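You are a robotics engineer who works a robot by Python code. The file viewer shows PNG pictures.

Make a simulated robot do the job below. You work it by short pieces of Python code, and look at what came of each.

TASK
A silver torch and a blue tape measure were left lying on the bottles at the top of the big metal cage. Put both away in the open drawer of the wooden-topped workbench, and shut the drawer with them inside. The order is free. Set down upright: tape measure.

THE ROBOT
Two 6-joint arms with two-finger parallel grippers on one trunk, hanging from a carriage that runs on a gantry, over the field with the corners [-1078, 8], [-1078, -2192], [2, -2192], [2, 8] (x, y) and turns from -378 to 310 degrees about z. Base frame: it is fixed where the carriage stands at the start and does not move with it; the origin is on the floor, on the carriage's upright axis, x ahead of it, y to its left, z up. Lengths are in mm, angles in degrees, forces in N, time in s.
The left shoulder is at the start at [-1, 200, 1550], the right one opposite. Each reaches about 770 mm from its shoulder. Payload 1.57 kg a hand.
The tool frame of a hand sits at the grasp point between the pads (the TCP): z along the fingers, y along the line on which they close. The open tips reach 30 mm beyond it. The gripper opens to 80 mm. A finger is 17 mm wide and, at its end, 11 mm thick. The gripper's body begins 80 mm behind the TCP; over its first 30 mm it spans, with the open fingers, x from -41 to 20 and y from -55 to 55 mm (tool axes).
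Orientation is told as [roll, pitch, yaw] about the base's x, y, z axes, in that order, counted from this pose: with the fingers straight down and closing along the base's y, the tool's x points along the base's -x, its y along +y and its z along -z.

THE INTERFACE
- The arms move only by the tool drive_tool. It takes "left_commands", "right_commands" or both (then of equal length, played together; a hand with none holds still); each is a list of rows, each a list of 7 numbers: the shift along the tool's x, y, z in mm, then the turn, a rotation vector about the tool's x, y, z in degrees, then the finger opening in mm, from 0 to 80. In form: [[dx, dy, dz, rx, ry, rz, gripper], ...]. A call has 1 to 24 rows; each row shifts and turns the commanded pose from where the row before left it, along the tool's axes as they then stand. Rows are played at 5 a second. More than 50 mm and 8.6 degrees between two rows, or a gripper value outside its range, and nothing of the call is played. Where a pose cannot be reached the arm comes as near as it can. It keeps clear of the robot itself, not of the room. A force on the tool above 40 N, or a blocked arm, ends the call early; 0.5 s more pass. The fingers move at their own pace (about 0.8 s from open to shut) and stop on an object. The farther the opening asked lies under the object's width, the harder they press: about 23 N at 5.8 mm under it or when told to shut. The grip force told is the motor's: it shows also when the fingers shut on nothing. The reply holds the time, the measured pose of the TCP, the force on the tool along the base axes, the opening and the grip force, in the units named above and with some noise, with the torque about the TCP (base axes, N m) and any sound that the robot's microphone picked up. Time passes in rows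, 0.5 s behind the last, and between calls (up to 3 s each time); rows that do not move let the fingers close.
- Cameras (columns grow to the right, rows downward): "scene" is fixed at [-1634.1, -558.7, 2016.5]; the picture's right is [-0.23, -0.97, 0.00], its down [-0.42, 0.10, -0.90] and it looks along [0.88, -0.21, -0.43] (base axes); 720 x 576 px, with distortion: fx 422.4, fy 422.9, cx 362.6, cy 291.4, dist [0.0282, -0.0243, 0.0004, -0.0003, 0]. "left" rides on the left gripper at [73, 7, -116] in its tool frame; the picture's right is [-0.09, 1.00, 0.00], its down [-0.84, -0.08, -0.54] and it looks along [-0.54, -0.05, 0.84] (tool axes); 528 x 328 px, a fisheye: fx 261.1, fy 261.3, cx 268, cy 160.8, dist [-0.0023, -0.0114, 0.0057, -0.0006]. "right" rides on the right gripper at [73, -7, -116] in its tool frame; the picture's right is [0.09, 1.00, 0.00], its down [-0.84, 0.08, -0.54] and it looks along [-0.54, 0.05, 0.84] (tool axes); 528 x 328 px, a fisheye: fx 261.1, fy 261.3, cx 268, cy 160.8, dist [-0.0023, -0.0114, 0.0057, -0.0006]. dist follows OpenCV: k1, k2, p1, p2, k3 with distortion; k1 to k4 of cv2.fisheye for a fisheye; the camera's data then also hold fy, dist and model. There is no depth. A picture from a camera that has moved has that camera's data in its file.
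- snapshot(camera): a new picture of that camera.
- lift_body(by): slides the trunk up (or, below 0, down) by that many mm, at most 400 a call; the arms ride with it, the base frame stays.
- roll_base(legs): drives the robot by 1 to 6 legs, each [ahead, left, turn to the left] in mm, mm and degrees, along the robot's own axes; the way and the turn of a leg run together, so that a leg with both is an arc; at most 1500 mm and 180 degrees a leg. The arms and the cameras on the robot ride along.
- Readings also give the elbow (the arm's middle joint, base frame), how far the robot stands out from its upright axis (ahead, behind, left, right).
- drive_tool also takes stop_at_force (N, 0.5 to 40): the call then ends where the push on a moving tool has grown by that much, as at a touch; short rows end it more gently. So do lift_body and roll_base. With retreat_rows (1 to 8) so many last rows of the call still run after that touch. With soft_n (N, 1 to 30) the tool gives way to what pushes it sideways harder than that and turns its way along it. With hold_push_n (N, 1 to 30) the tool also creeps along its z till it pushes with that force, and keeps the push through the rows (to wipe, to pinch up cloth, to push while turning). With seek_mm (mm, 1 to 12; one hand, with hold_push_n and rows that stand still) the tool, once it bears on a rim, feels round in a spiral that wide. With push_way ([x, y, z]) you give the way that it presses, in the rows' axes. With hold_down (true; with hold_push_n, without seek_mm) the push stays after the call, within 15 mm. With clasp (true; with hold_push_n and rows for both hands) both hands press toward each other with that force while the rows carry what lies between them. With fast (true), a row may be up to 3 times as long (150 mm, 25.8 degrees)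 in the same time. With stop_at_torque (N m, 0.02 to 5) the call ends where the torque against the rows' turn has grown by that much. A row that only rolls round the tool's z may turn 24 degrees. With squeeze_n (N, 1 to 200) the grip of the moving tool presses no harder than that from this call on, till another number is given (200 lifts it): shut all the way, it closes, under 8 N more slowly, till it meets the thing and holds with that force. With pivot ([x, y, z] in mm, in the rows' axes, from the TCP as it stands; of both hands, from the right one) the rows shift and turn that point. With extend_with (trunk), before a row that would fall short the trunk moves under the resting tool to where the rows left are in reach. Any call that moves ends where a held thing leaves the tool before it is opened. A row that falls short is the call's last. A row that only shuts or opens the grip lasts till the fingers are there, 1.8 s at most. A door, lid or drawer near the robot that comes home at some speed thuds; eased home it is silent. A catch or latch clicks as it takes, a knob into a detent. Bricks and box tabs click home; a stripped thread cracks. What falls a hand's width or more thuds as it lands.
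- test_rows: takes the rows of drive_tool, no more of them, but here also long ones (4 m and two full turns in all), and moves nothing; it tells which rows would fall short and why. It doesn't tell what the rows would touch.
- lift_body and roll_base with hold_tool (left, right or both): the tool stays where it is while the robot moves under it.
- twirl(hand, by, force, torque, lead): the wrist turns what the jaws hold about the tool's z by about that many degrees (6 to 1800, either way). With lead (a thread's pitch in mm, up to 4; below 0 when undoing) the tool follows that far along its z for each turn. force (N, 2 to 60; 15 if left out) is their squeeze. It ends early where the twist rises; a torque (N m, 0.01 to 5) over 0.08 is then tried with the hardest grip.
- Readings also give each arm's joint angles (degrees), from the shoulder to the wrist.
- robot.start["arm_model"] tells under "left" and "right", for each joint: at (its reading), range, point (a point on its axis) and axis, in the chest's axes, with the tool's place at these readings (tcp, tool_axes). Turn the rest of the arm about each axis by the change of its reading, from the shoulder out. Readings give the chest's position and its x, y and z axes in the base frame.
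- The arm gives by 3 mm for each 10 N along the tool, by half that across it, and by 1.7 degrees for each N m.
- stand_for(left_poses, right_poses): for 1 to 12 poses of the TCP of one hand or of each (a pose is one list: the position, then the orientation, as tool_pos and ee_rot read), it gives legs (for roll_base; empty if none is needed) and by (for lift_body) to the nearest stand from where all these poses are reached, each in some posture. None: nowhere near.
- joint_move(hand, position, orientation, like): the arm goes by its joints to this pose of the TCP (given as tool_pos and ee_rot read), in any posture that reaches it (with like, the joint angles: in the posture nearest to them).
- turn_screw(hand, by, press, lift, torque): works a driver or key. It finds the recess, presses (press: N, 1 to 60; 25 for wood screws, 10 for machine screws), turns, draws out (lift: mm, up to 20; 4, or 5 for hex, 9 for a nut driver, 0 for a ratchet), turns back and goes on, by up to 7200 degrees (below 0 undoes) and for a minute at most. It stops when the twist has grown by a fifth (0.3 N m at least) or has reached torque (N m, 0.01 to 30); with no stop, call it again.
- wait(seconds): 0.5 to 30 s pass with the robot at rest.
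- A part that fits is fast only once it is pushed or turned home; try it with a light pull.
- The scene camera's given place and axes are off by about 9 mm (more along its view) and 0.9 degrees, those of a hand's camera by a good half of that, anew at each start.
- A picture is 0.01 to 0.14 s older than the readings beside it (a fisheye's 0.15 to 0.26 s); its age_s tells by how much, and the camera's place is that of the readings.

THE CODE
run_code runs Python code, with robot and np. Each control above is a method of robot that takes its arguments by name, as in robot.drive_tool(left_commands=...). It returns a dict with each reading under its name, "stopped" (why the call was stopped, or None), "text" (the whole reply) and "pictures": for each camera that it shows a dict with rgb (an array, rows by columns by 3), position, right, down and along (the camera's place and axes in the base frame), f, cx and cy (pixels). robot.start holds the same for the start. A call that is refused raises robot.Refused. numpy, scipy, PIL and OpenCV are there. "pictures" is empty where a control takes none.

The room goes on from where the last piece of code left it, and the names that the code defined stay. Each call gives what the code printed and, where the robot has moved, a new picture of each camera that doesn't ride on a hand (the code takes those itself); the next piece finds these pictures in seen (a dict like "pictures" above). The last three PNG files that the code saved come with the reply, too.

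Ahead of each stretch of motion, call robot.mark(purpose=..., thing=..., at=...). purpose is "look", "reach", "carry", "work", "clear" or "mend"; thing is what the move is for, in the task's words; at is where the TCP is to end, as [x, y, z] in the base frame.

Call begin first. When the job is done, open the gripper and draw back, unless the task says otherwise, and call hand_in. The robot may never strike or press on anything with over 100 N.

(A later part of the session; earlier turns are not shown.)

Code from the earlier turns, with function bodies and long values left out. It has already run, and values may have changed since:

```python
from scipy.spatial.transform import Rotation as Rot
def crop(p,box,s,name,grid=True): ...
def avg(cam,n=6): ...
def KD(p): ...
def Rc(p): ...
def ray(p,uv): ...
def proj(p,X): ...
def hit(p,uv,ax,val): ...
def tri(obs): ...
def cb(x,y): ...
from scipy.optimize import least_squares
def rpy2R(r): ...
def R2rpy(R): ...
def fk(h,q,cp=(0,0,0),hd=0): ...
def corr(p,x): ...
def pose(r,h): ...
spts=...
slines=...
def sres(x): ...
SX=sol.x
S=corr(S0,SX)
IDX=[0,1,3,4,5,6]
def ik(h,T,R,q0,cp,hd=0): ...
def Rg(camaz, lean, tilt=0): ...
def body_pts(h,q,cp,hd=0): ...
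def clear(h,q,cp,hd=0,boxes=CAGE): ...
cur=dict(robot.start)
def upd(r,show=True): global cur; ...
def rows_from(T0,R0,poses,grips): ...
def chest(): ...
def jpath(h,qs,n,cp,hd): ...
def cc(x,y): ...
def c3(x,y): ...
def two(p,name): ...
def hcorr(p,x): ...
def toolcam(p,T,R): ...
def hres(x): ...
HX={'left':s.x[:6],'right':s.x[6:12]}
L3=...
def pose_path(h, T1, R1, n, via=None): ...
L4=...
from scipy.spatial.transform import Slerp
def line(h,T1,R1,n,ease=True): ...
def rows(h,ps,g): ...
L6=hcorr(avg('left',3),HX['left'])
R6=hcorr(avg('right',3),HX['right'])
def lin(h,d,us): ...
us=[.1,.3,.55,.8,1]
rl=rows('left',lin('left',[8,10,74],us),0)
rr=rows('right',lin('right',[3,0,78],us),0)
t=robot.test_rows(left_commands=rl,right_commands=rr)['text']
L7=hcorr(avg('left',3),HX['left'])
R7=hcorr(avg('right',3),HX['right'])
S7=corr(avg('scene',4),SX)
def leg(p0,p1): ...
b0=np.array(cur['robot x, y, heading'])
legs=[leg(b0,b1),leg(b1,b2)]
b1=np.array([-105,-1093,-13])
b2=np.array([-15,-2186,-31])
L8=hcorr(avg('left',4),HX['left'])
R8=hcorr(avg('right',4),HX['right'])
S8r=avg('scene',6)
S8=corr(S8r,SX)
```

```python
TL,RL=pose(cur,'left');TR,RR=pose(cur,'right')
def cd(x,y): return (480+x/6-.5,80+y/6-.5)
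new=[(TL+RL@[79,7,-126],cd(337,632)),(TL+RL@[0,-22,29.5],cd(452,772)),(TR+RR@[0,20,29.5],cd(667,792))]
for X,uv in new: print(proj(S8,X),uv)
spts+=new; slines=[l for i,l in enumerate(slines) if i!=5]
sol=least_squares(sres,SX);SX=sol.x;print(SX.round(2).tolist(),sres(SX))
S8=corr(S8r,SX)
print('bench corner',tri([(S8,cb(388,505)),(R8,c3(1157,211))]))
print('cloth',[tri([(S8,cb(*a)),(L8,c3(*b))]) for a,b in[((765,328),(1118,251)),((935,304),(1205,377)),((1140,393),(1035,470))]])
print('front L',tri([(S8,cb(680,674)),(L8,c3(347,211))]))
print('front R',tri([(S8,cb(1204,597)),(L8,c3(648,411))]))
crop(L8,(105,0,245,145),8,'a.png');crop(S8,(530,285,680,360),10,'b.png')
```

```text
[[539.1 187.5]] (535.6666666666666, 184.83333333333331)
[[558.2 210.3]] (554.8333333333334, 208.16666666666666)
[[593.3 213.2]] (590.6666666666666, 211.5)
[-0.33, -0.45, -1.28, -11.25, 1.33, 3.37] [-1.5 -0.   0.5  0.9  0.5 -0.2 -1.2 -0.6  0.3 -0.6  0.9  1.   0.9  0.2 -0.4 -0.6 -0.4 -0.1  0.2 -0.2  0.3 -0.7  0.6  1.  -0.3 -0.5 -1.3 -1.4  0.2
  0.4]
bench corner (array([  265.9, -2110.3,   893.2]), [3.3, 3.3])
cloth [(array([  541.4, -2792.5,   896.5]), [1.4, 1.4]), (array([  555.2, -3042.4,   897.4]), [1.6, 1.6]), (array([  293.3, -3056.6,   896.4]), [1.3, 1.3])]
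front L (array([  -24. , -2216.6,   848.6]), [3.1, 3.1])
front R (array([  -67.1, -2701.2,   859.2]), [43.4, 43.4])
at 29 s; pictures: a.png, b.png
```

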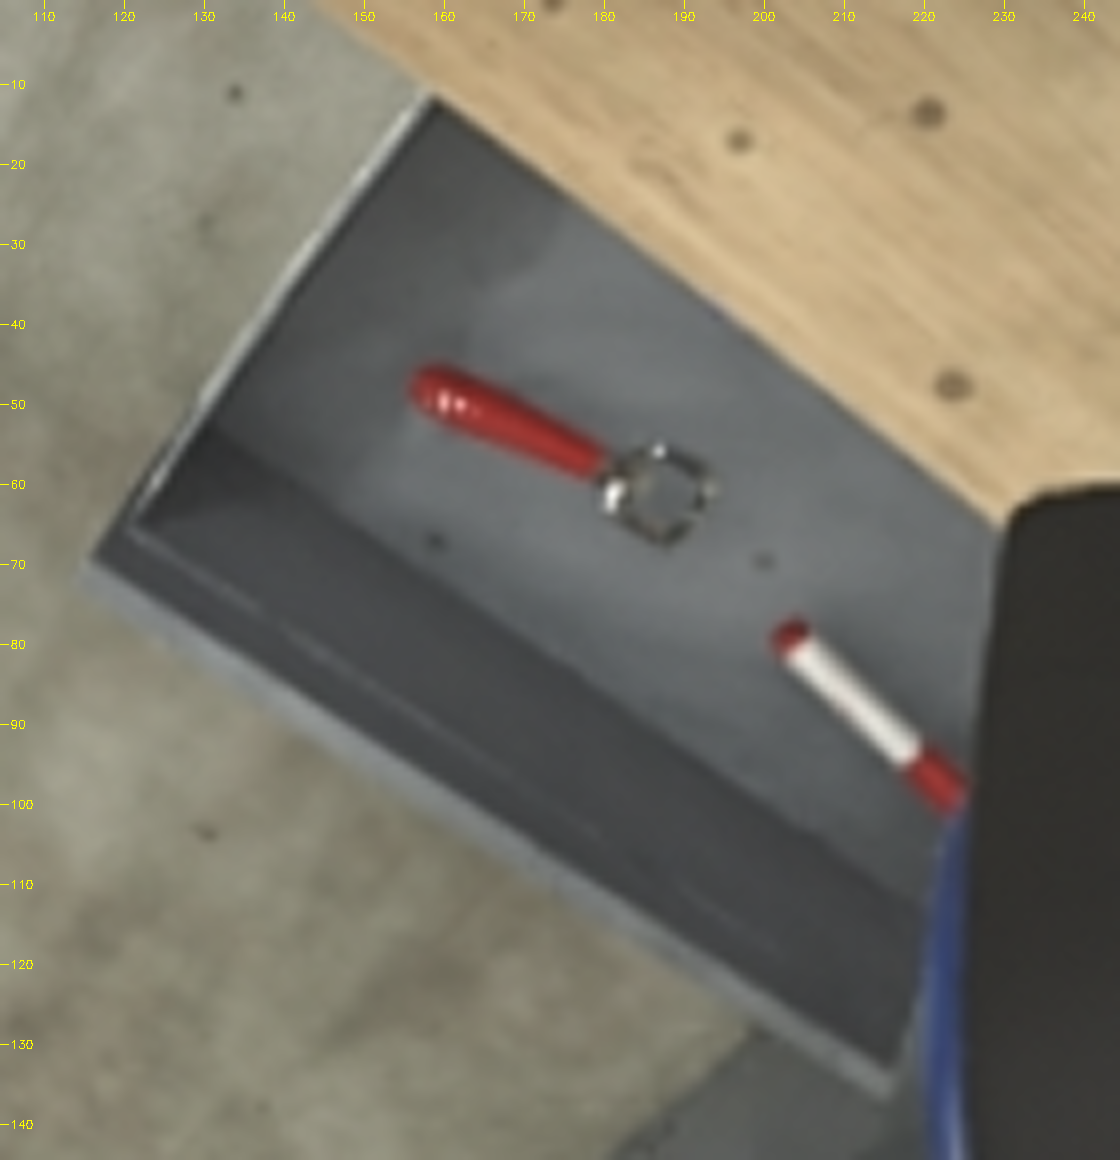

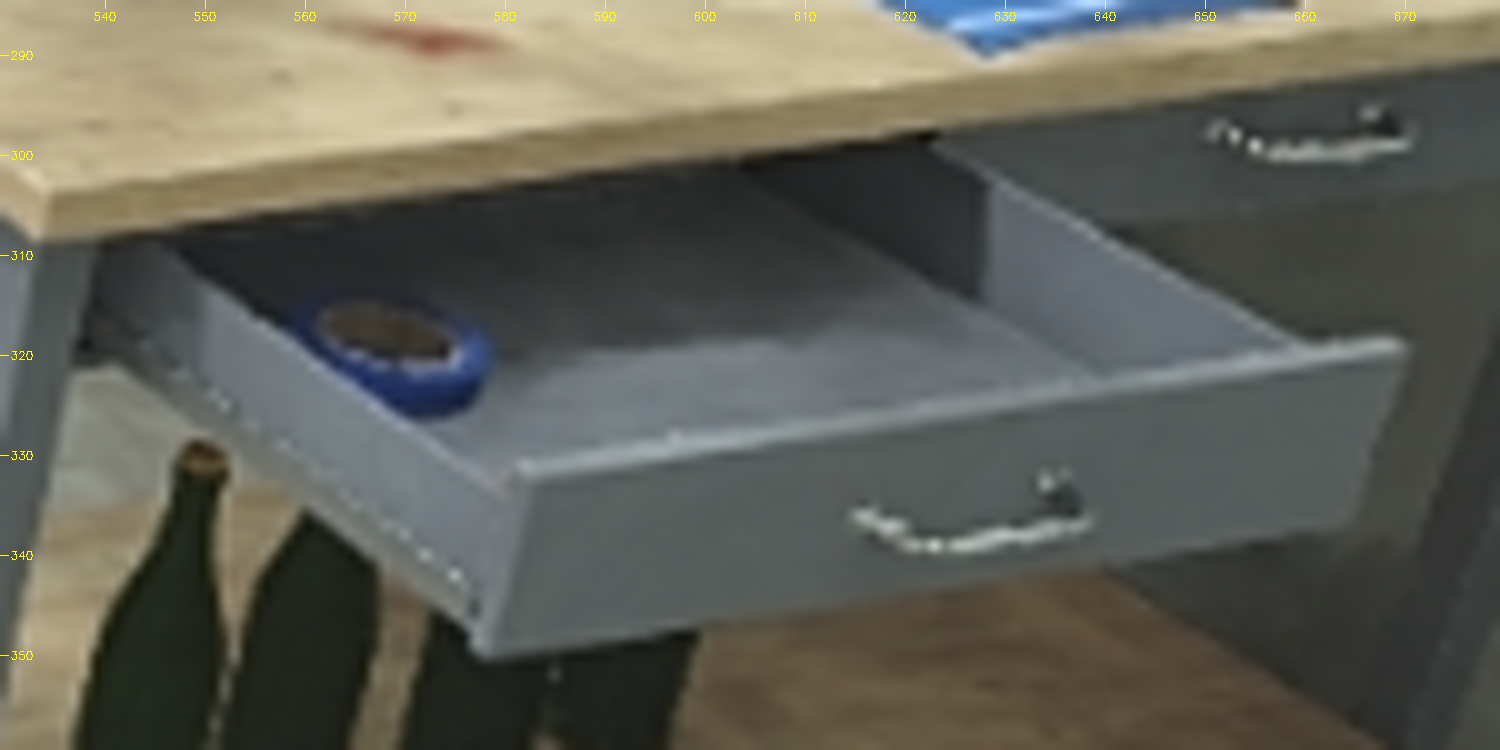

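```python
def ce(x,y): return (530+x/10-.5,285+y/10-.5)
def cf(x,y): return (105+x/8-.5,y/8-.5)
print('front top',[hit(S8,ce(*q),2,849) for q in[(528,475),(1406,347)]])
print('front bottom',[hit(S8,ce(*q),0,-22) for q in[(492,660),(1347,522)]])
print('top underside',hit(S8,ce(45,240),0,266))
print('handle',[hit(S8,ce(*q),0,x) for q,x in[((858,515),-22),((1055,485),-22),((940,547),-55),((1085,520),-55)]])
for z in (820,830): print('side tops',z,[hit(S8,ce(*q),2,z) for q in[(160,250),(500,485),(935,143),(1300,345)]],[hit(L8,cf(*q),2,z) for q in[(428,95),(130,530)]])
for z in (730,740,750):
    print('floor',z,'R edge',[hit(S8,ce(*q),2,z) for q in[(740,168),(1105,378)]],'front edge',[hit(L8,cf(*q),2,z) for q in[(215,425),(915,900)]])
print('opener',[hit(L8,cf(*q),2,748) for q in[(410,385),(715,492),(660,450)]],'marker',[hit(L8,cf(*q),2,748) for q in[(780,625),(960,805)]])
print('roll',[hit(S8,ce(*q),2,760) for q in[(387,335),(492,350),(450,383)]])
print('seen up to',[hit(L8,cf(*q),2,740) for q in[(560,180),(1000,525)]],'scene sees from',[hit(S8,ce(*q),2,740) for q in[(520,463),(1100,378)]])
print('bench edge',[hit(L8,cf(*q),2,896) for q in[(320,10),(1000,525)]])
print('other drawer bottom',[hit(S8,ce(*q),2,722) for q in[(1130,230),(1480,185)]])
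```

```text
front top [array([  -25.1, -2216.2,   849. ]), array([  -26.6, -2804.5,   849. ])]
front bottom [array([  -22. , -2227.3,   727.1]), array([  -22. , -2813. ,   728.8])]
top underside [  266.  -2119.8   857.6]
handle [array([  -22. , -2451.8,   787.2]), array([  -22. , -2585.7,   787.1]), array([  -55. , -2477. ,   782.2]), array([  -55. , -2573.9,   785.2])]
side tops 820 [array([  299. , -2230.4,   820. ]), array([    9.6, -2234.7,   820. ]), array([  306.1, -2807.4,   820. ]), array([   30.8, -2801.8,   820. ])] [array([  221.2, -2219.2,   820. ]), array([  -18.9, -2222.7,   820. ])]
side tops 830 [array([  282.8, -2216.4,   830. ]), array([   -4.2, -2220.7,   830. ]), array([  289.9, -2788.6,   830. ]), array([   16.8, -2783.1,   830. ])] [array([  226.4, -2219.4,   830. ]), array([  -10.2, -2222.8,   830. ])]
floor 730 R edge [array([  453. , -2816.3,   730. ]), array([  152. , -2815.6,   730. ])] front edge [array([  -19.1, -2227.9,   730. ]), array([  -19. , -2651.6,   730. ])]
floor 740 R edge [array([  436.7, -2798.8,   740. ]), array([  138. , -2798.1,   740. ])] front edge [array([  -11.4, -2228. ,   740. ]), array([  -11.3, -2646.3,   740. ])]
floor 750 R edge [array([  420.5, -2781.3,   750. ]), array([  124.1, -2780.6,   750. ])] front edge [array([   -3.7, -2228. ,   750. ]), array([   -3.6, -2640.9,   750. ])]
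opener [array([   69.1, -2288.8,   748. ]), array([  114.3, -2422.6,   748. ]), array([  114.9, -2391.7,   748. ])] marker [array([   78.9, -2488. ,   748. ]), array([   57. , -2616.7,   748. ])]
roll [array([  263.2, -2378. ,   760. ]), array([  231. , -2427.4,   760. ]), array([  202.1, -2373.9,   760. ])]
seen up to [array([  183.6, -2282.9,   740. ]), array([  182.1, -2525.5,   740. ])] scene sees from [array([  138.7, -2376. ,   740. ]), array([  138.8, -2795.1,   740. ])]
bench edge [array([  263. , -2174.6,   896. ]), array([  263.1, -2466.3,   896. ])]
other drawer bottom [array([  324.2, -3012.8,   722. ]), array([  320.1, -3300.9,   722. ])]
at 29 s; pictures: none, as the robot has not moved
```

```python
cp,hd=chest()
RLp=Rg(45,20);RRp=Rg(-175,20)
c2=cp-[0,0,400]
print(ik('left',np.array([138,-2525,780]),RLp,[-40,40,0,50,-155,70,90],c2,hd),ik('right',np.array([172,-2705,772]),RRp,[20,40,0,50,-155,70,110],c2,hd))
N=13
QL,pL,l1,e1=pose_path('left',np.array([138,-2525,1325.]),RLp,N)
QR,pR,l2,e2=pose_path('right',np.array([172,-2705,1300.]),RRp,N)
dm=[round(min(np.linalg.norm(p-q)-r1-r2 for p,r1 in body_pts('left',a,cp,hd) for q,r2 in body_pts('right',c,cp,hd))) for a,c in zip(QL,QR)]
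print(l1,l2,e1,e2,QL[-1],QR[-1],dm)
rl=rows('left',pL,0);rr=rows('right',pR,0)
t=robot.test_rows(left_commands=rl,right_commands=rr)['text'];print(t)
```

```text
(array([ -44.6,   42.4,    0. ,   45.3, -162.5,   77.7,  118.7]), 5.512935726366345e-13) (array([  26.1,   29. ,    0. ,   68.2, -162.3,   87.8,  118.3]), 4.703269106178865e-13)
9.125372147842876 6.880035259812828 1.4517808581182623e-13 2.4854814965286155e-13 [ -44.6   46.1    0.    73.5 -162.   108.1  128.3] [  26.1   34.9    0.    89.4 -160.7  113.5  127. ] [160, 149, 139, 129, 115, 102, 90, 80, 73, 69, 68, 68, 67]
every row is in reach
at 29 s; pictures: scene
```

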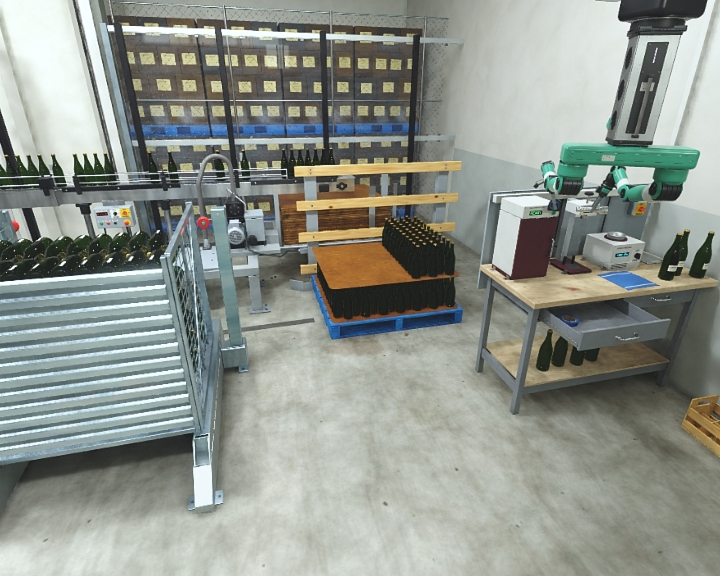

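```python
robot.mark(purpose='carry',thing='blue tape measure and silver torch',at=[138,-2525,782])
r=upd(robot.drive_tool(left_commands=rl,right_commands=rr),False);print(r['stopped'],cur['left_tool_pos'],cur['right_tool_pos'],cur['left_grip_width'],cur['right_grip_width'])
L9=hcorr(avg('left',4),HX['left']);R9=hcorr(avg('right',4),HX['right'])
if not r['stopped'] and np.linalg.norm(np.array(cur['left_tool_pos'])-[138,-2525,1325])<10 and np.linalg.norm(np.array(cur['right_tool_pos'])-[172,-2705,1300])<10:
    r=upd(robot.lift_body(by=-400))
st10=dict(cur)
L10=hcorr(avg('left',4),HX['left']);R10=hcorr(avg('right',4),HX['right']);S10=corr(avg('scene',6),SX)
crop(L10,(0,0,528,328),3,'a.png');crop(R10,(0,0,528,328),3,'b.png');crop(np.vstack([L9['rgb'],R9['rgb']]),(0,0,528,656),2,'c.png')
```

```text
None [138.9, -2525.0, 1324.9] [173.3, -2705.0, 1299.5] 31.9 29.3
t: 37.8
left_tool_pos: [138.4, -2524.7, 926.5]
left_ee_rot: [0.0, -20.1, -134.8]
left_ft_force: [-0.4, -0.2, -2.5]
left_torque: [0.01, -0.01, -0.04]
left_grip_width: 31.9
left_gripper_force: 22.8
left_joint angles: [-44.6, 46.2, 0.0, 73.6, -161.9, 108.3, 128.4]
left_elbow: [136.8, -2256.5, 1045.0]
right_tool_pos: [172.3, -2704.5, 901.6]
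right_ee_rot: [-0.3, -20.0, 5.0]
right_ft_force: [0.1, -0.2, -1.5]
right_torque: [0.02, 0.0, 0.03]
right_grip_width: 29.3
right_gripper_force: 23.6
right_joint angles: [26.2, 34.7, 0.0, 90.3, -160.8, 114.0, 127.1]
right_elbow: [-18.4, -2531.2, 1004.8]
trunk travel left (down, up): [-234.0, 402.0]
robot x, y, heading: [-24.5, -2193.7, -31.4]
stands out: [461.0, 94.0, 289.0, 433.0]
chest position: [-22.5, -2192.6, 1235.2]
chest axes: [[0.8558, -0.5173, -0.0002], [0.5173, 0.8558, 0.0001], [0.0001, -0.0002, 1.0]]
at 38 s; pictures: scene, a.png, b.png, c.png
```

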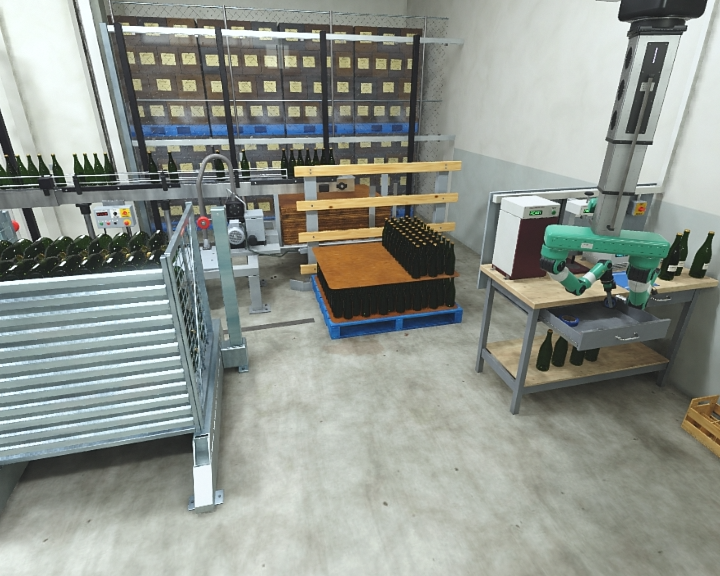

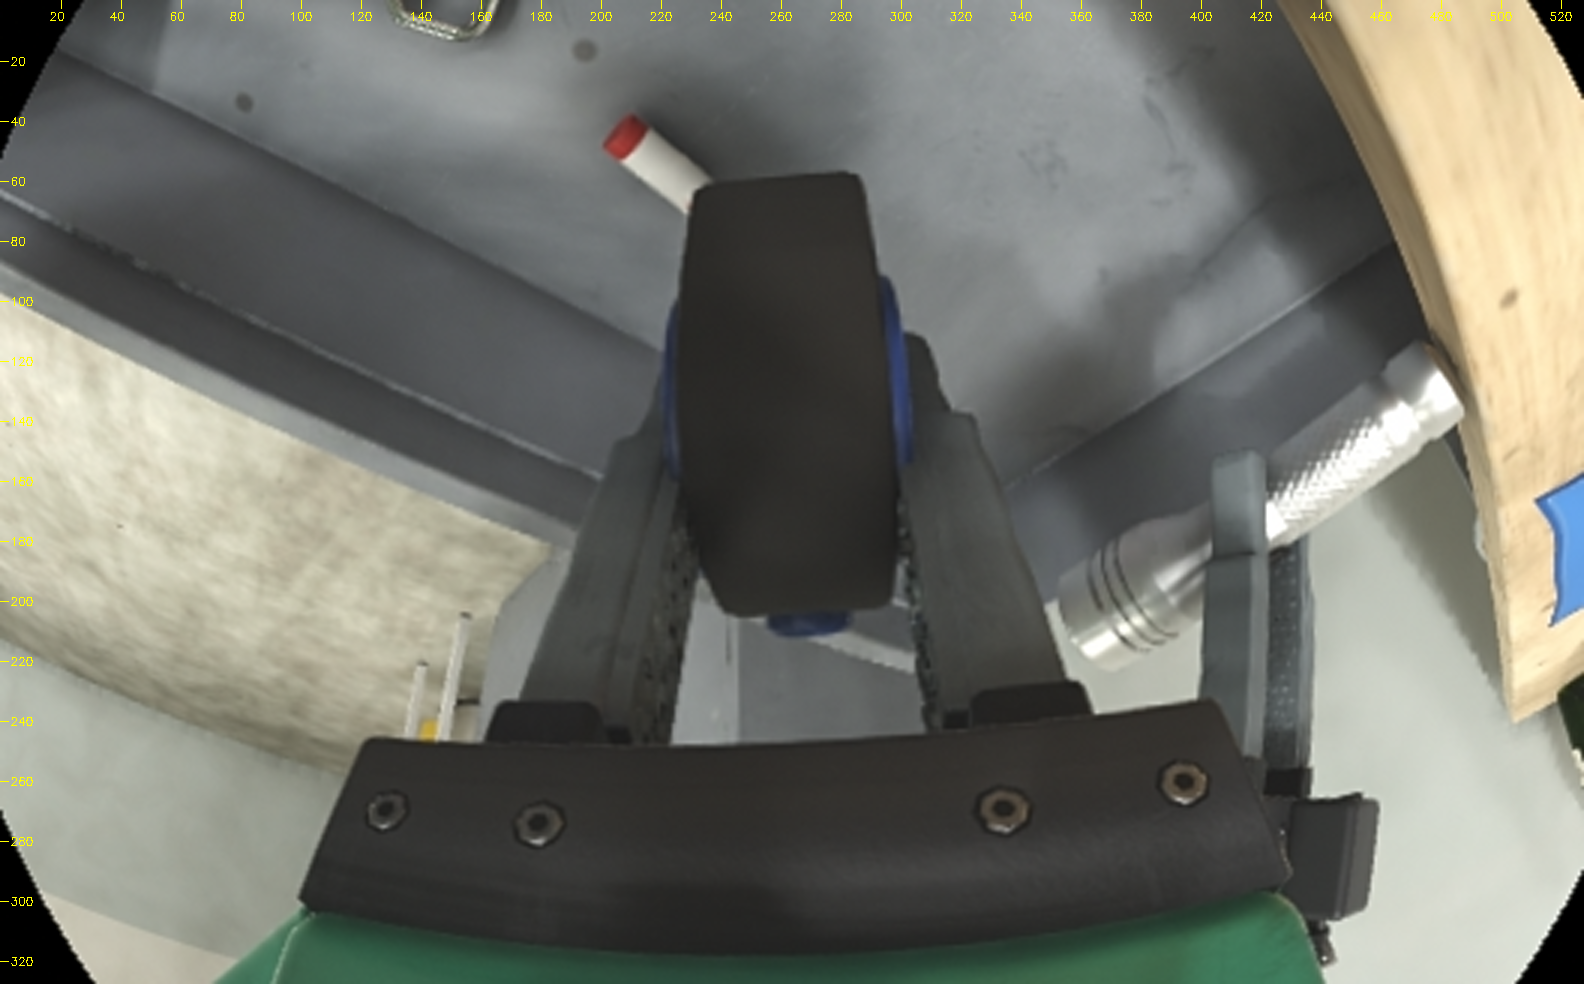

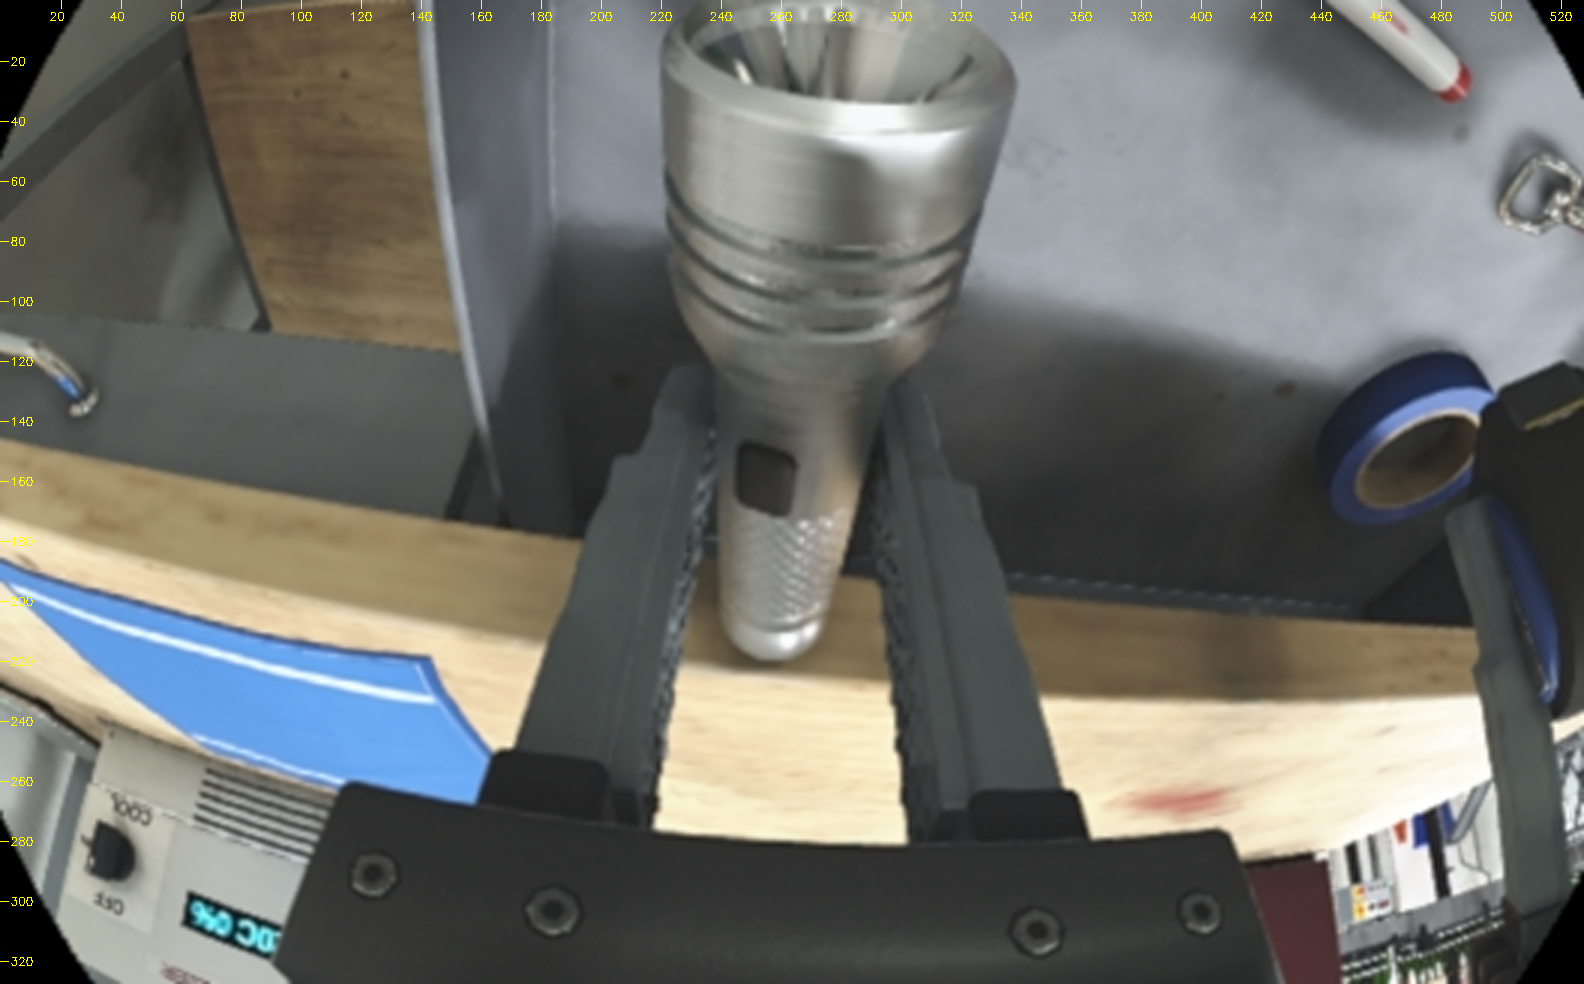

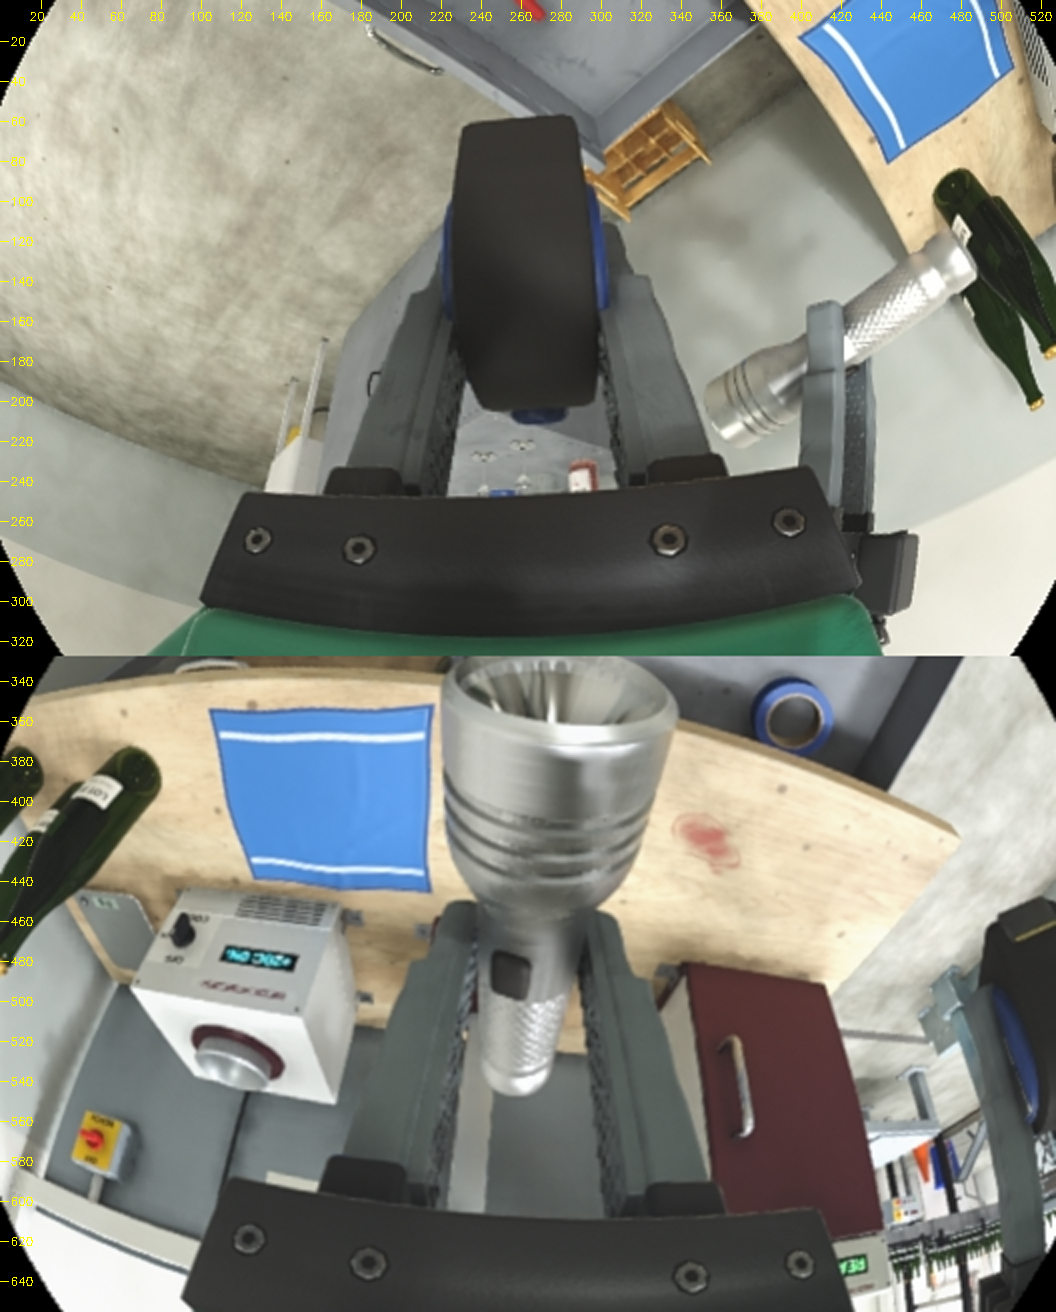

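```python
def c2_(x,y): return (x/2-.5,y/2-.5)
print('spot1',tri([(L10,c3(585,50)),(R10,c3(1462,131)),(L8,cf(763,560))]))
print('spot2',tri([(L10,c3(244,102)),(L8,cf(435,541))]))
print('marker end',tri([(L10,c3(624,137)),(R10,c3(1457,87)),(L8,cf(789,633))]))
print('cloth corner',tri([(L10,c3(1535,502)),(R10,c3(432,657)),(L9,c2_(799,37)),(R9,c2_(434,705-656))]))
print('bench edge',[hit(L10,c3(*q),2,895) for q in[(1312,5),(1432,290),(1480,450)]],[hit(R10,c3(*q),2,895) for q in[(700,668),(1100,697),(1400,696)]])
print('underside',[hit(R10,c3(*q),0,264) for q in[(500,527),(1100,598)]])
print('tail',hit(L10,c3(1428,342),2,878),hit(L10,c3(1464,408),2,897))
print('R wall floor',[hit(R10,c3(*q),2,740) for q in[(551,20),(554,200)]],[hit(L10,c3(*q),2,740) for q in[(1030,477),(1300,300)]])
print('front wall floor',[hit(L10,c3(*q),2,740) for q in[(150,92),(650,345)]])
print('marker cap',hit(L9,c2_(540,17),2,749))
print('handle',tri([(L9,c2_(440,70)),(S8,ce(1085,520))]),[hit(L9,c2_(*q),2,787) for q in[(368,32),(400,55),(440,70)]])
print('front outer top',[hit(L10,c3(*q),2,849) for q in[(20,300),(540,540)]],[hit(L9,c2_(*q),2,849) for q in[(335,3),(515,115)]])
print('closed drawer bottom',[hit(R10,c3(*q),2,728) for q in[(20,315),(450,352)]])
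print('roll',tri([(R10,c3(1420,460)),(R9,c2_(793,720-656))]))
TL,RL=pose(cur,'left');print('cam',TL+RL@[79,7,-126])
crop(S10,(540,230,680,350),9,'a.png')
```

```text
spot1 (array([   98. , -2464.2,   742.4]), [2.0, 1.1, 2.2])
spot2 (array([    1. , -2343.9,   736.7]), [0.2, 0.2])
marker end (array([   82.9, -2493.5,   756.2]), [2.5, 0.5, 2.4])
cloth corner (array([  280.4, -2798.2,   900.1]), [1.6, 2.7, 3.2, 3.7])
bench edge [array([  257.8, -2539.3,   895. ]), array([  256.6, -2628.8,   895. ]), array([  258.3, -2728. ,   895. ])] [array([  266.6, -2714.9,   895. ]), array([  263.6, -2593.3,   895. ]), array([  261.5, -2445.4,   895. ])]
underside [array([  264. , -2780.5,   860.2]), array([  264. , -2587.2,   858.9])]
tail [  254.7 -2676.1   878. ] [  255.2 -2689.2   897. ]
R wall floor [array([  156.6, -2793. ,   740. ]), array([  229. , -2792.5,   740. ])] [array([   34.9, -2801.3,   740. ]), array([  227.2, -2797.7,   740. ])]
front wall floor [array([  -13.2, -2294.5,   740. ]), array([  -15.3, -2568. ,   740. ])]
marker cap [   54.2 -2627.7   749. ]
handle (array([  -66.8, -2562.2,   794.2]), [2.3, 2.3]) [array([  -78. , -2458.1,   787. ]), array([  -83.4, -2510.4,   787. ]), array([  -72. , -2565.2,   787. ])]
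front outer top [array([  -35.2, -2304.2,   849. ]), array([  -38.8, -2541.7,   849. ])] [array([  -36.9, -2406.2,   849. ]), array([  -38.9, -2662.9,   849. ])]
closed drawer bottom [array([  331. , -3195.7,   728. ]), array([  330.2, -2854.3,   728. ])]
roll (array([  251. , -2373.8,   770.6]), [1.9, 1.9])
cam [  226.2 -2446.3  1017.7]
at 38 s; pictures: a.png
```

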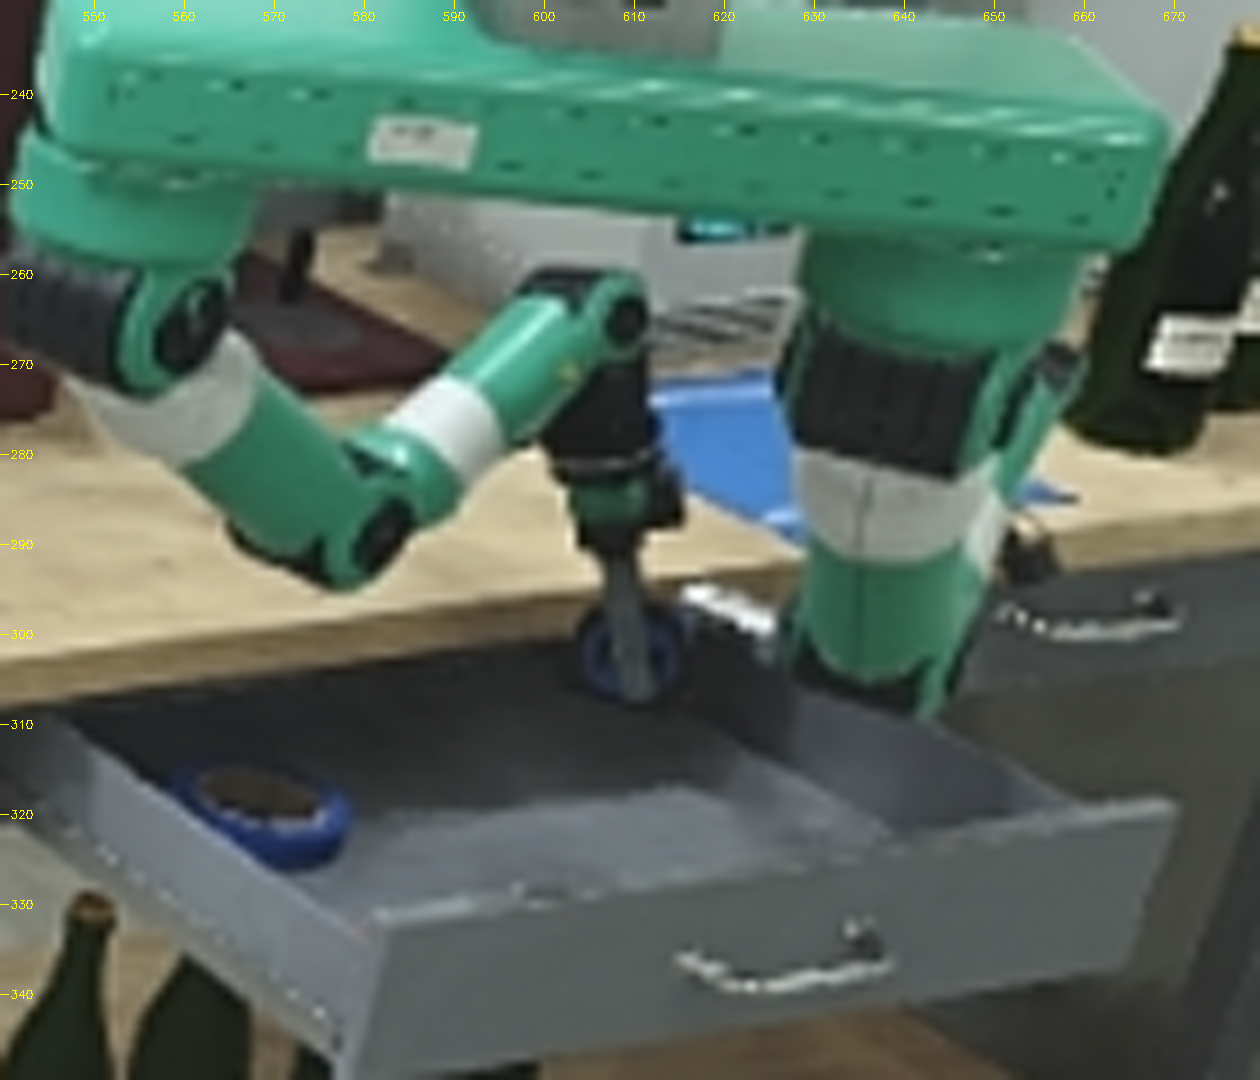

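```python
def down(h,T1,R1,us,xy):
    T0,R0=pose(cur,h);sl=Slerp([0,1],Rot.from_matrix([R0,R1]));d=np.array(T1)-T0
    return [(T0+d*[w,w,u],sl(u).as_matrix()) for u,w in zip(us,xy)]
us=[.03,.14,.3,.48,.65,.79,.9,.97,1];xy=[.45,.8,1,1,1,1,1,1,1]
rl=rows('left',down('left',[136,-2531,793],Rg(46,20.1),us,xy),0);rr=rows('right',down('right',[153,-2706,786],RRp,us,xy),0)
ex=[[0,0,0,0,0,0,0]]
dl=list(Rg(46,20.1).T@[0,0,-1.]);dr=list(RRp.T@[0,0,-1.])
t=robot.test_rows(left_commands=rl+[[float(16*v) for v in dl]+[0,0,0,0]],right_commands=rr+[[float(16*v) for v in dr]+[0,0,0,0]])['text'];print(t)
def brief(r):
    print(r['stopped'],{k:r[k] for k in r if any(s in k for s in('tool_pos','ee_rot','force','width','sound','joint angles','torque'))})
if t.startswith('every'):
    r=upd(robot.drive_tool(left_commands=rl,right_commands=rr),False);brief(r)
    if not r['stopped'] and r['left_ft_force'][2]<-.8:
        robot.mark(purpose='carry',thing='blue tape measure',at=[136,-2531,783])
        r=upd(robot.drive_tool(left_commands=[[float(v) for v in dl]+[0,0,0,0]]*20,stop_at_force=2.5))
L11=hcorr(avg('left',3),HX['left']);R11=hcorr(avg('right',3),HX['right'])
crop(L11,(0,0,528,328),2,'a.png');crop(R11,(0,0,528,328),2,'b.png')
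```

```text
every row is in reach
None {'left_tool_pos': [136.1, -2530.9, 791.7], 'left_ee_rot': [0.1, -20.0, -134.2], 'left_ft_force': [0.3, 0.1, -3.6], 'left_torque': [-0.01, 0.0, 0.0], 'left_grip_width': 31.9, 'left_gripper_force': 23.4, 'left_joint angles': [-45.3, 43.4, 0.0, 46.2, -163.0, 79.2, 120.6], 'right_tool_pos': [152.2, -2705.6, 784.1], 'right_ee_rot': [0.2, -20.1, 4.9], 'right_ft_force': [0.0, 0.6, -2.2], 'right_torque': [-0.02, -0.02, -0.02], 'right_grip_width': 29.3, 'right_gripper_force': 22.5, 'right_joint angles': [28.9, 27.0, 0.0, 74.9, -161.7, 93.0, 117.4]}
t: 42.0
left_tool_pos: [136.5, -2530.0, 785.8]
left_ee_rot: [0.1, -19.9, -134.2]
left_ft_force: [0.2, -0.3, -1.8]
left_torque: [-0.03, -0.06, -0.01]
left_grip_width: 31.9
left_gripper_force: 22.6
left_joint angles: [-45.2, 43.9, 0.0, 44.2, -162.9, 77.7, 120.1]
left_elbow: [134.3, -2250.7, 1037.8]
right_tool_pos: [152.3, -2705.5, 783.8]
right_ee_rot: [0.2, -20.1, 4.9]
right_ft_force: [-0.7, 1.5, -2.6]
right_torque: [0.0, -0.04, 0.0]
right_grip_width: 29.3
right_gripper_force: 23.2
right_joint angles: [28.9, 27.0, 0.0, 74.8, -161.7, 93.0, 117.4]
right_elbow: [-42.1, -2506.8, 979.1]
left joints allow a turn about the tool's z of: [290.0, -50.0]
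trunk travel left (down, up): [-234.0, 402.0]
robot x, y, heading: [-24.5, -2193.7, -31.4]
stands out: [445.0, 94.0, 289.0, 447.0]
chest position: [-22.4, -2192.7, 1235.1]
chest axes: [[0.8558, -0.5173, -0.0001], [0.5173, 0.8558, 0.0001], [0.0, -0.0002, 1.0]]
stopped in row 8 (left hand): the force on the tool changed by as much as was asked; the commanded pose now lies on the row's line, as far along as the tool got
at 42 s; pictures: scene, a.png, b.png
```

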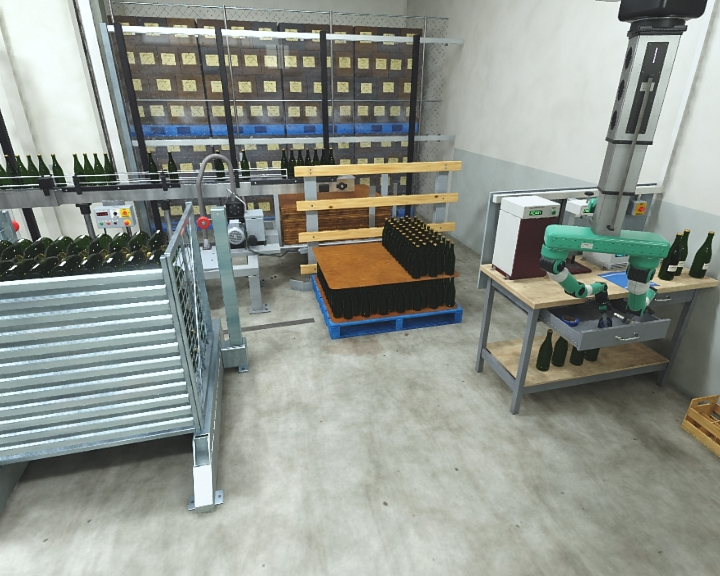

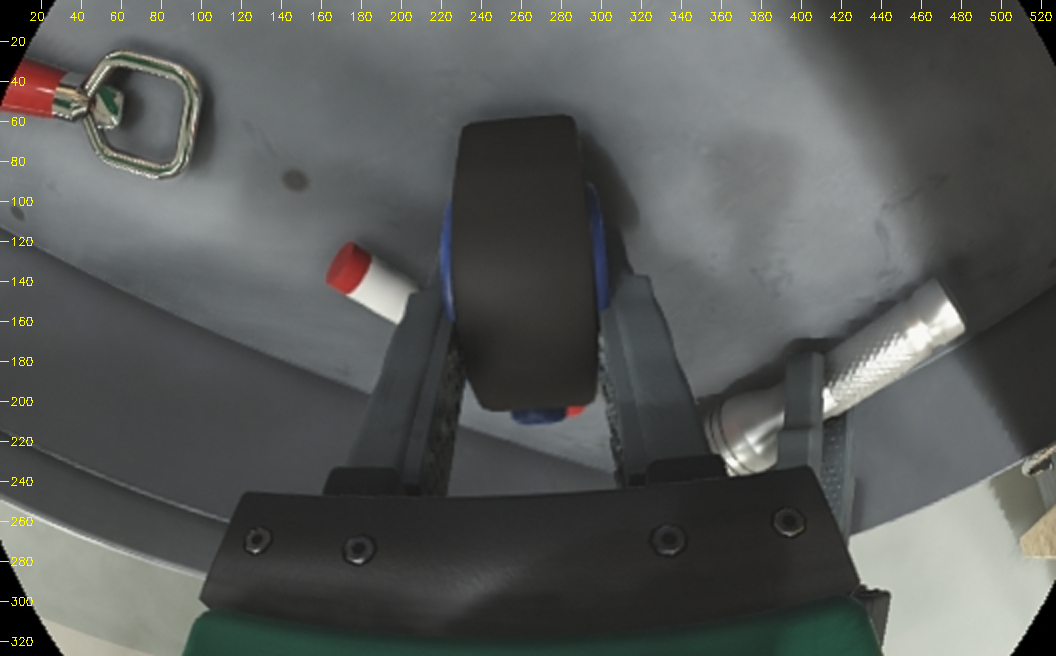

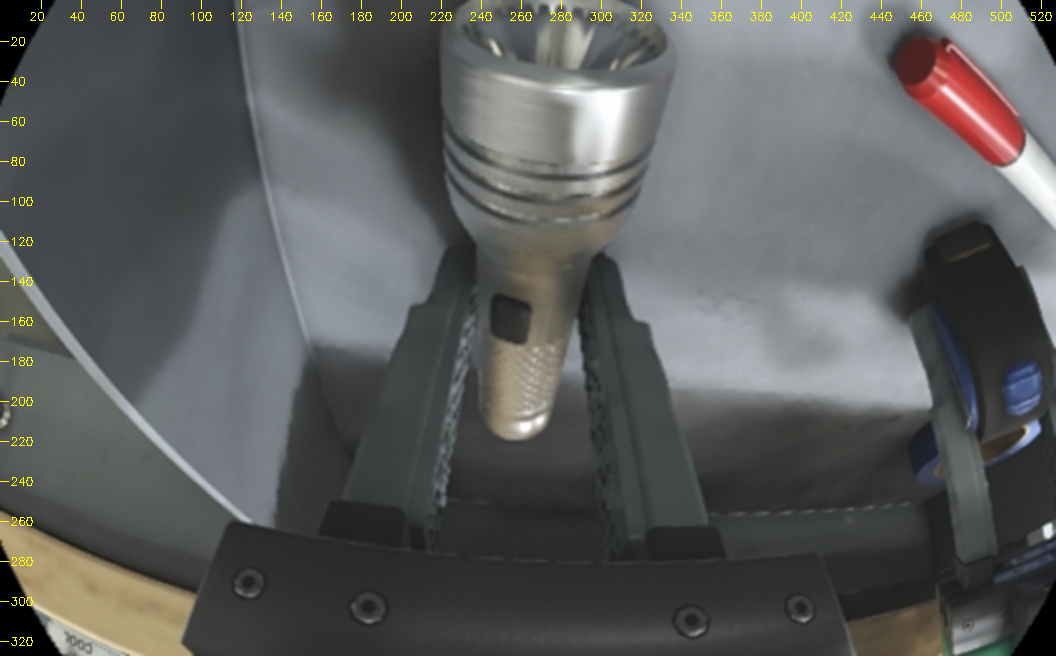

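```python
print('spot',tri([(L10,c3(585,50)),(L11,c2_(295,180))]))
robot.mark(purpose='carry',thing='silver torch',at=[153,-2706,778])
r=upd(robot.drive_tool(right_commands=[[float(v) for v in dr]+[0,0,0,0]]*14,stop_at_force=3))
L12=hcorr(avg('left',3),HX['left']);R12=hcorr(avg('right',3),HX['right'])
s_=robot.snapshot(camera='left');print([k for k in s_])
if 'left_ft_force' in s_:
    ss=[robot.snapshot(camera='left') for _ in range(10)];print(np.mean([s['left_ft_force'] for s in ss],0),np.mean([s['right_ft_force'] for s in ss],0))
crop(L12,(0,0,528,328),2,'a.png');crop(R12,(380,60,528,260),5,'b.png')
```

```text
spot (array([  100.4, -2466. ,   748.8]), [0.2, 0.2])
t: 43.7
left_tool_pos: [136.3, -2530.1, 786.0]
left_ee_rot: [0.1, -19.9, -134.2]
left_ft_force: [0.1, 1.0, -2.4]
left_torque: [-0.01, -0.01, 0.02]
left_grip_width: 31.9
left_gripper_force: 23.5
left_joint angles: [-45.2, 43.9, 0.0, 44.1, -162.9, 77.7, 120.1]
left_elbow: [134.3, -2250.7, 1037.8]
right_tool_pos: [152.5, -2705.4, 782.3]
right_ee_rot: [0.2, -20.1, 4.9]
right_ft_force: [0.5, -0.3, -2.4]
right_torque: [0.04, 0.0, 0.02]
right_grip_width: 29.3
right_gripper_force: 22.5
right_joint angles: [28.9, 26.9, 0.0, 74.5, -161.7, 92.6, 117.2]
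right_elbow: [-42.1, -2506.8, 979.1]
right joints allow a turn about the tool's z of: [50.0, -290.0]
trunk travel left (down, up): [-234.0, 402.0]
robot x, y, heading: [-24.5, -2193.7, -31.4]
stands out: [445.0, 94.0, 289.0, 447.0]
chest position: [-22.5, -2192.7, 1235.1]
chest axes: [[0.8558, -0.5173, -0.0002], [0.5173, 0.8558, 0.0001], [0.0001, -0.0002, 1.0]]
stopped in row 6 (right hand): the force on the tool changed by as much as was asked; the commanded pose now lies on the row's line, as far along as the tool got
['stopped', 'text', 'taken', 'pictures']
at 44 s; pictures: scene, a.png, b.png
```

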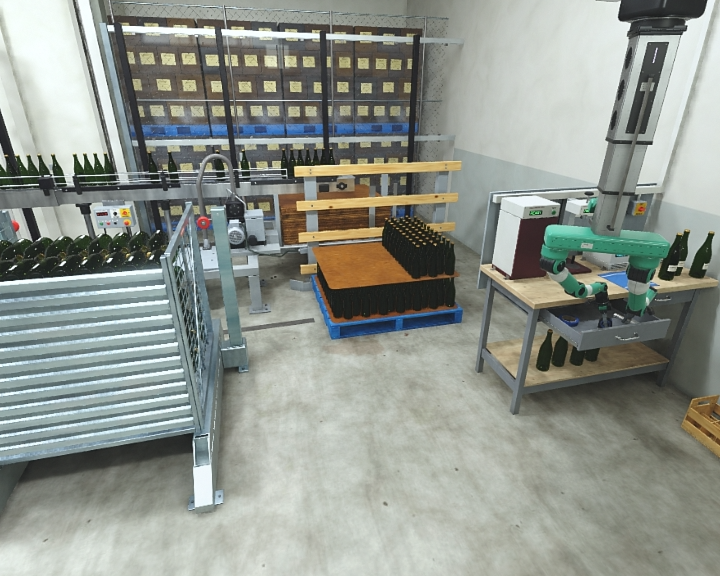

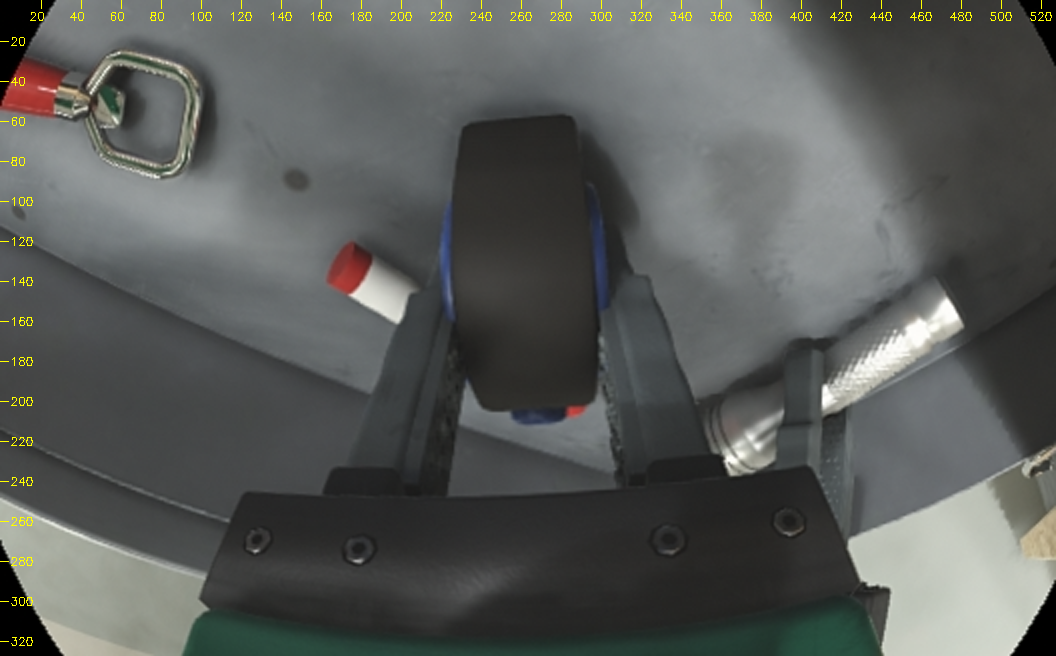

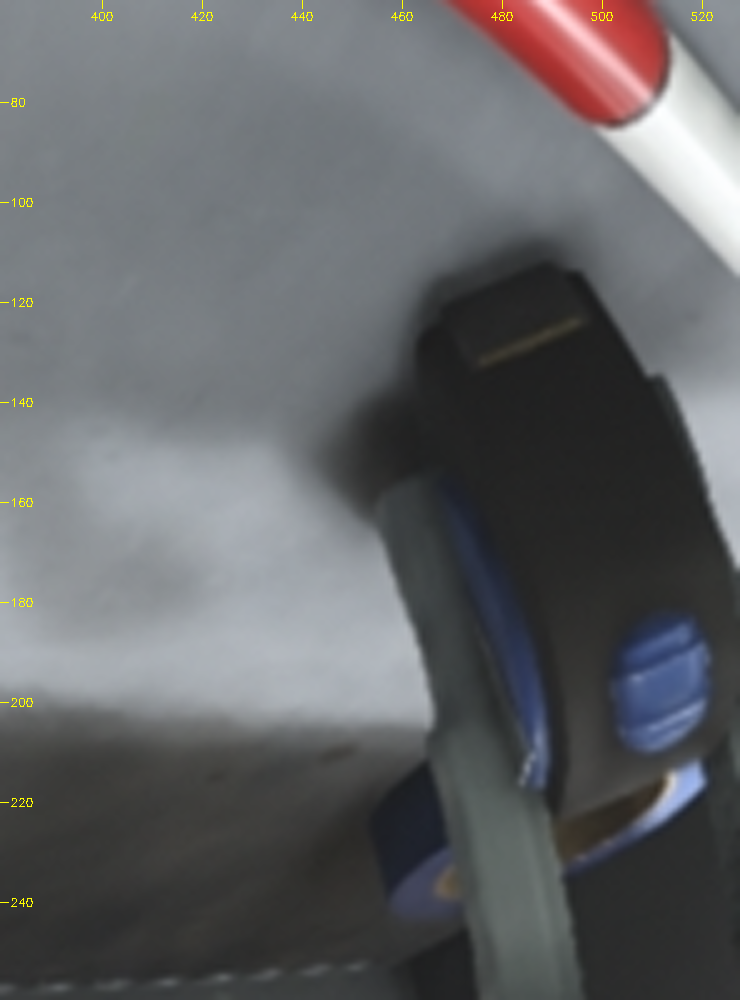

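```python
robot.mark(purpose='clear',thing='blue tape measure and silver torch',at=[136,-2530,925])
a=[float(.4*v) for v in dl];b=[float(.4*v) for v in dr]
r=upd(robot.drive_tool(left_commands=[a+[0,0,0,0],a+[0,0,0,0],[0,0,0,0,0,0,52]],right_commands=[b+[0,0,0,0],b+[0,0,0,0],[0,0,0,0,0,0,48]]),False);brief(r)
L13=hcorr(avg('left',3),HX['left']);R13=hcorr(avg('right',3),HX['right'])
crop(L13,(0,0,528,328),2,'a.png');crop(R13,(0,0,528,328),2,'b.png')
```

```text
None {'left_tool_pos': [136.5, -2532.1, 784.8], 'left_ee_rot': [0.1, -20.0, -134.2], 'left_ft_force': [0.1, 0.5, -0.7], 'left_torque': [-0.01, -0.01, -0.01], 'left_grip_width': 51.8, 'left_gripper_force': 0.1, 'left_joint angles': [-45.3, 43.9, 0.0, 43.9, -162.9, 77.4, 120.0], 'right_tool_pos': [152.0, -2705.7, 781.0], 'right_ee_rot': [0.2, -20.1, 4.9], 'right_ft_force': [-0.2, 0.3, 0.5], 'right_torque': [0.0, -0.04, 0.02], 'right_grip_width': 48.4, 'right_gripper_force': 0.0, 'right_joint angles': [28.8, 27.0, 0.0, 74.2, -161.7, 92.4, 117.2]}
at 45 s; pictures: scene, a.png, b.png
```

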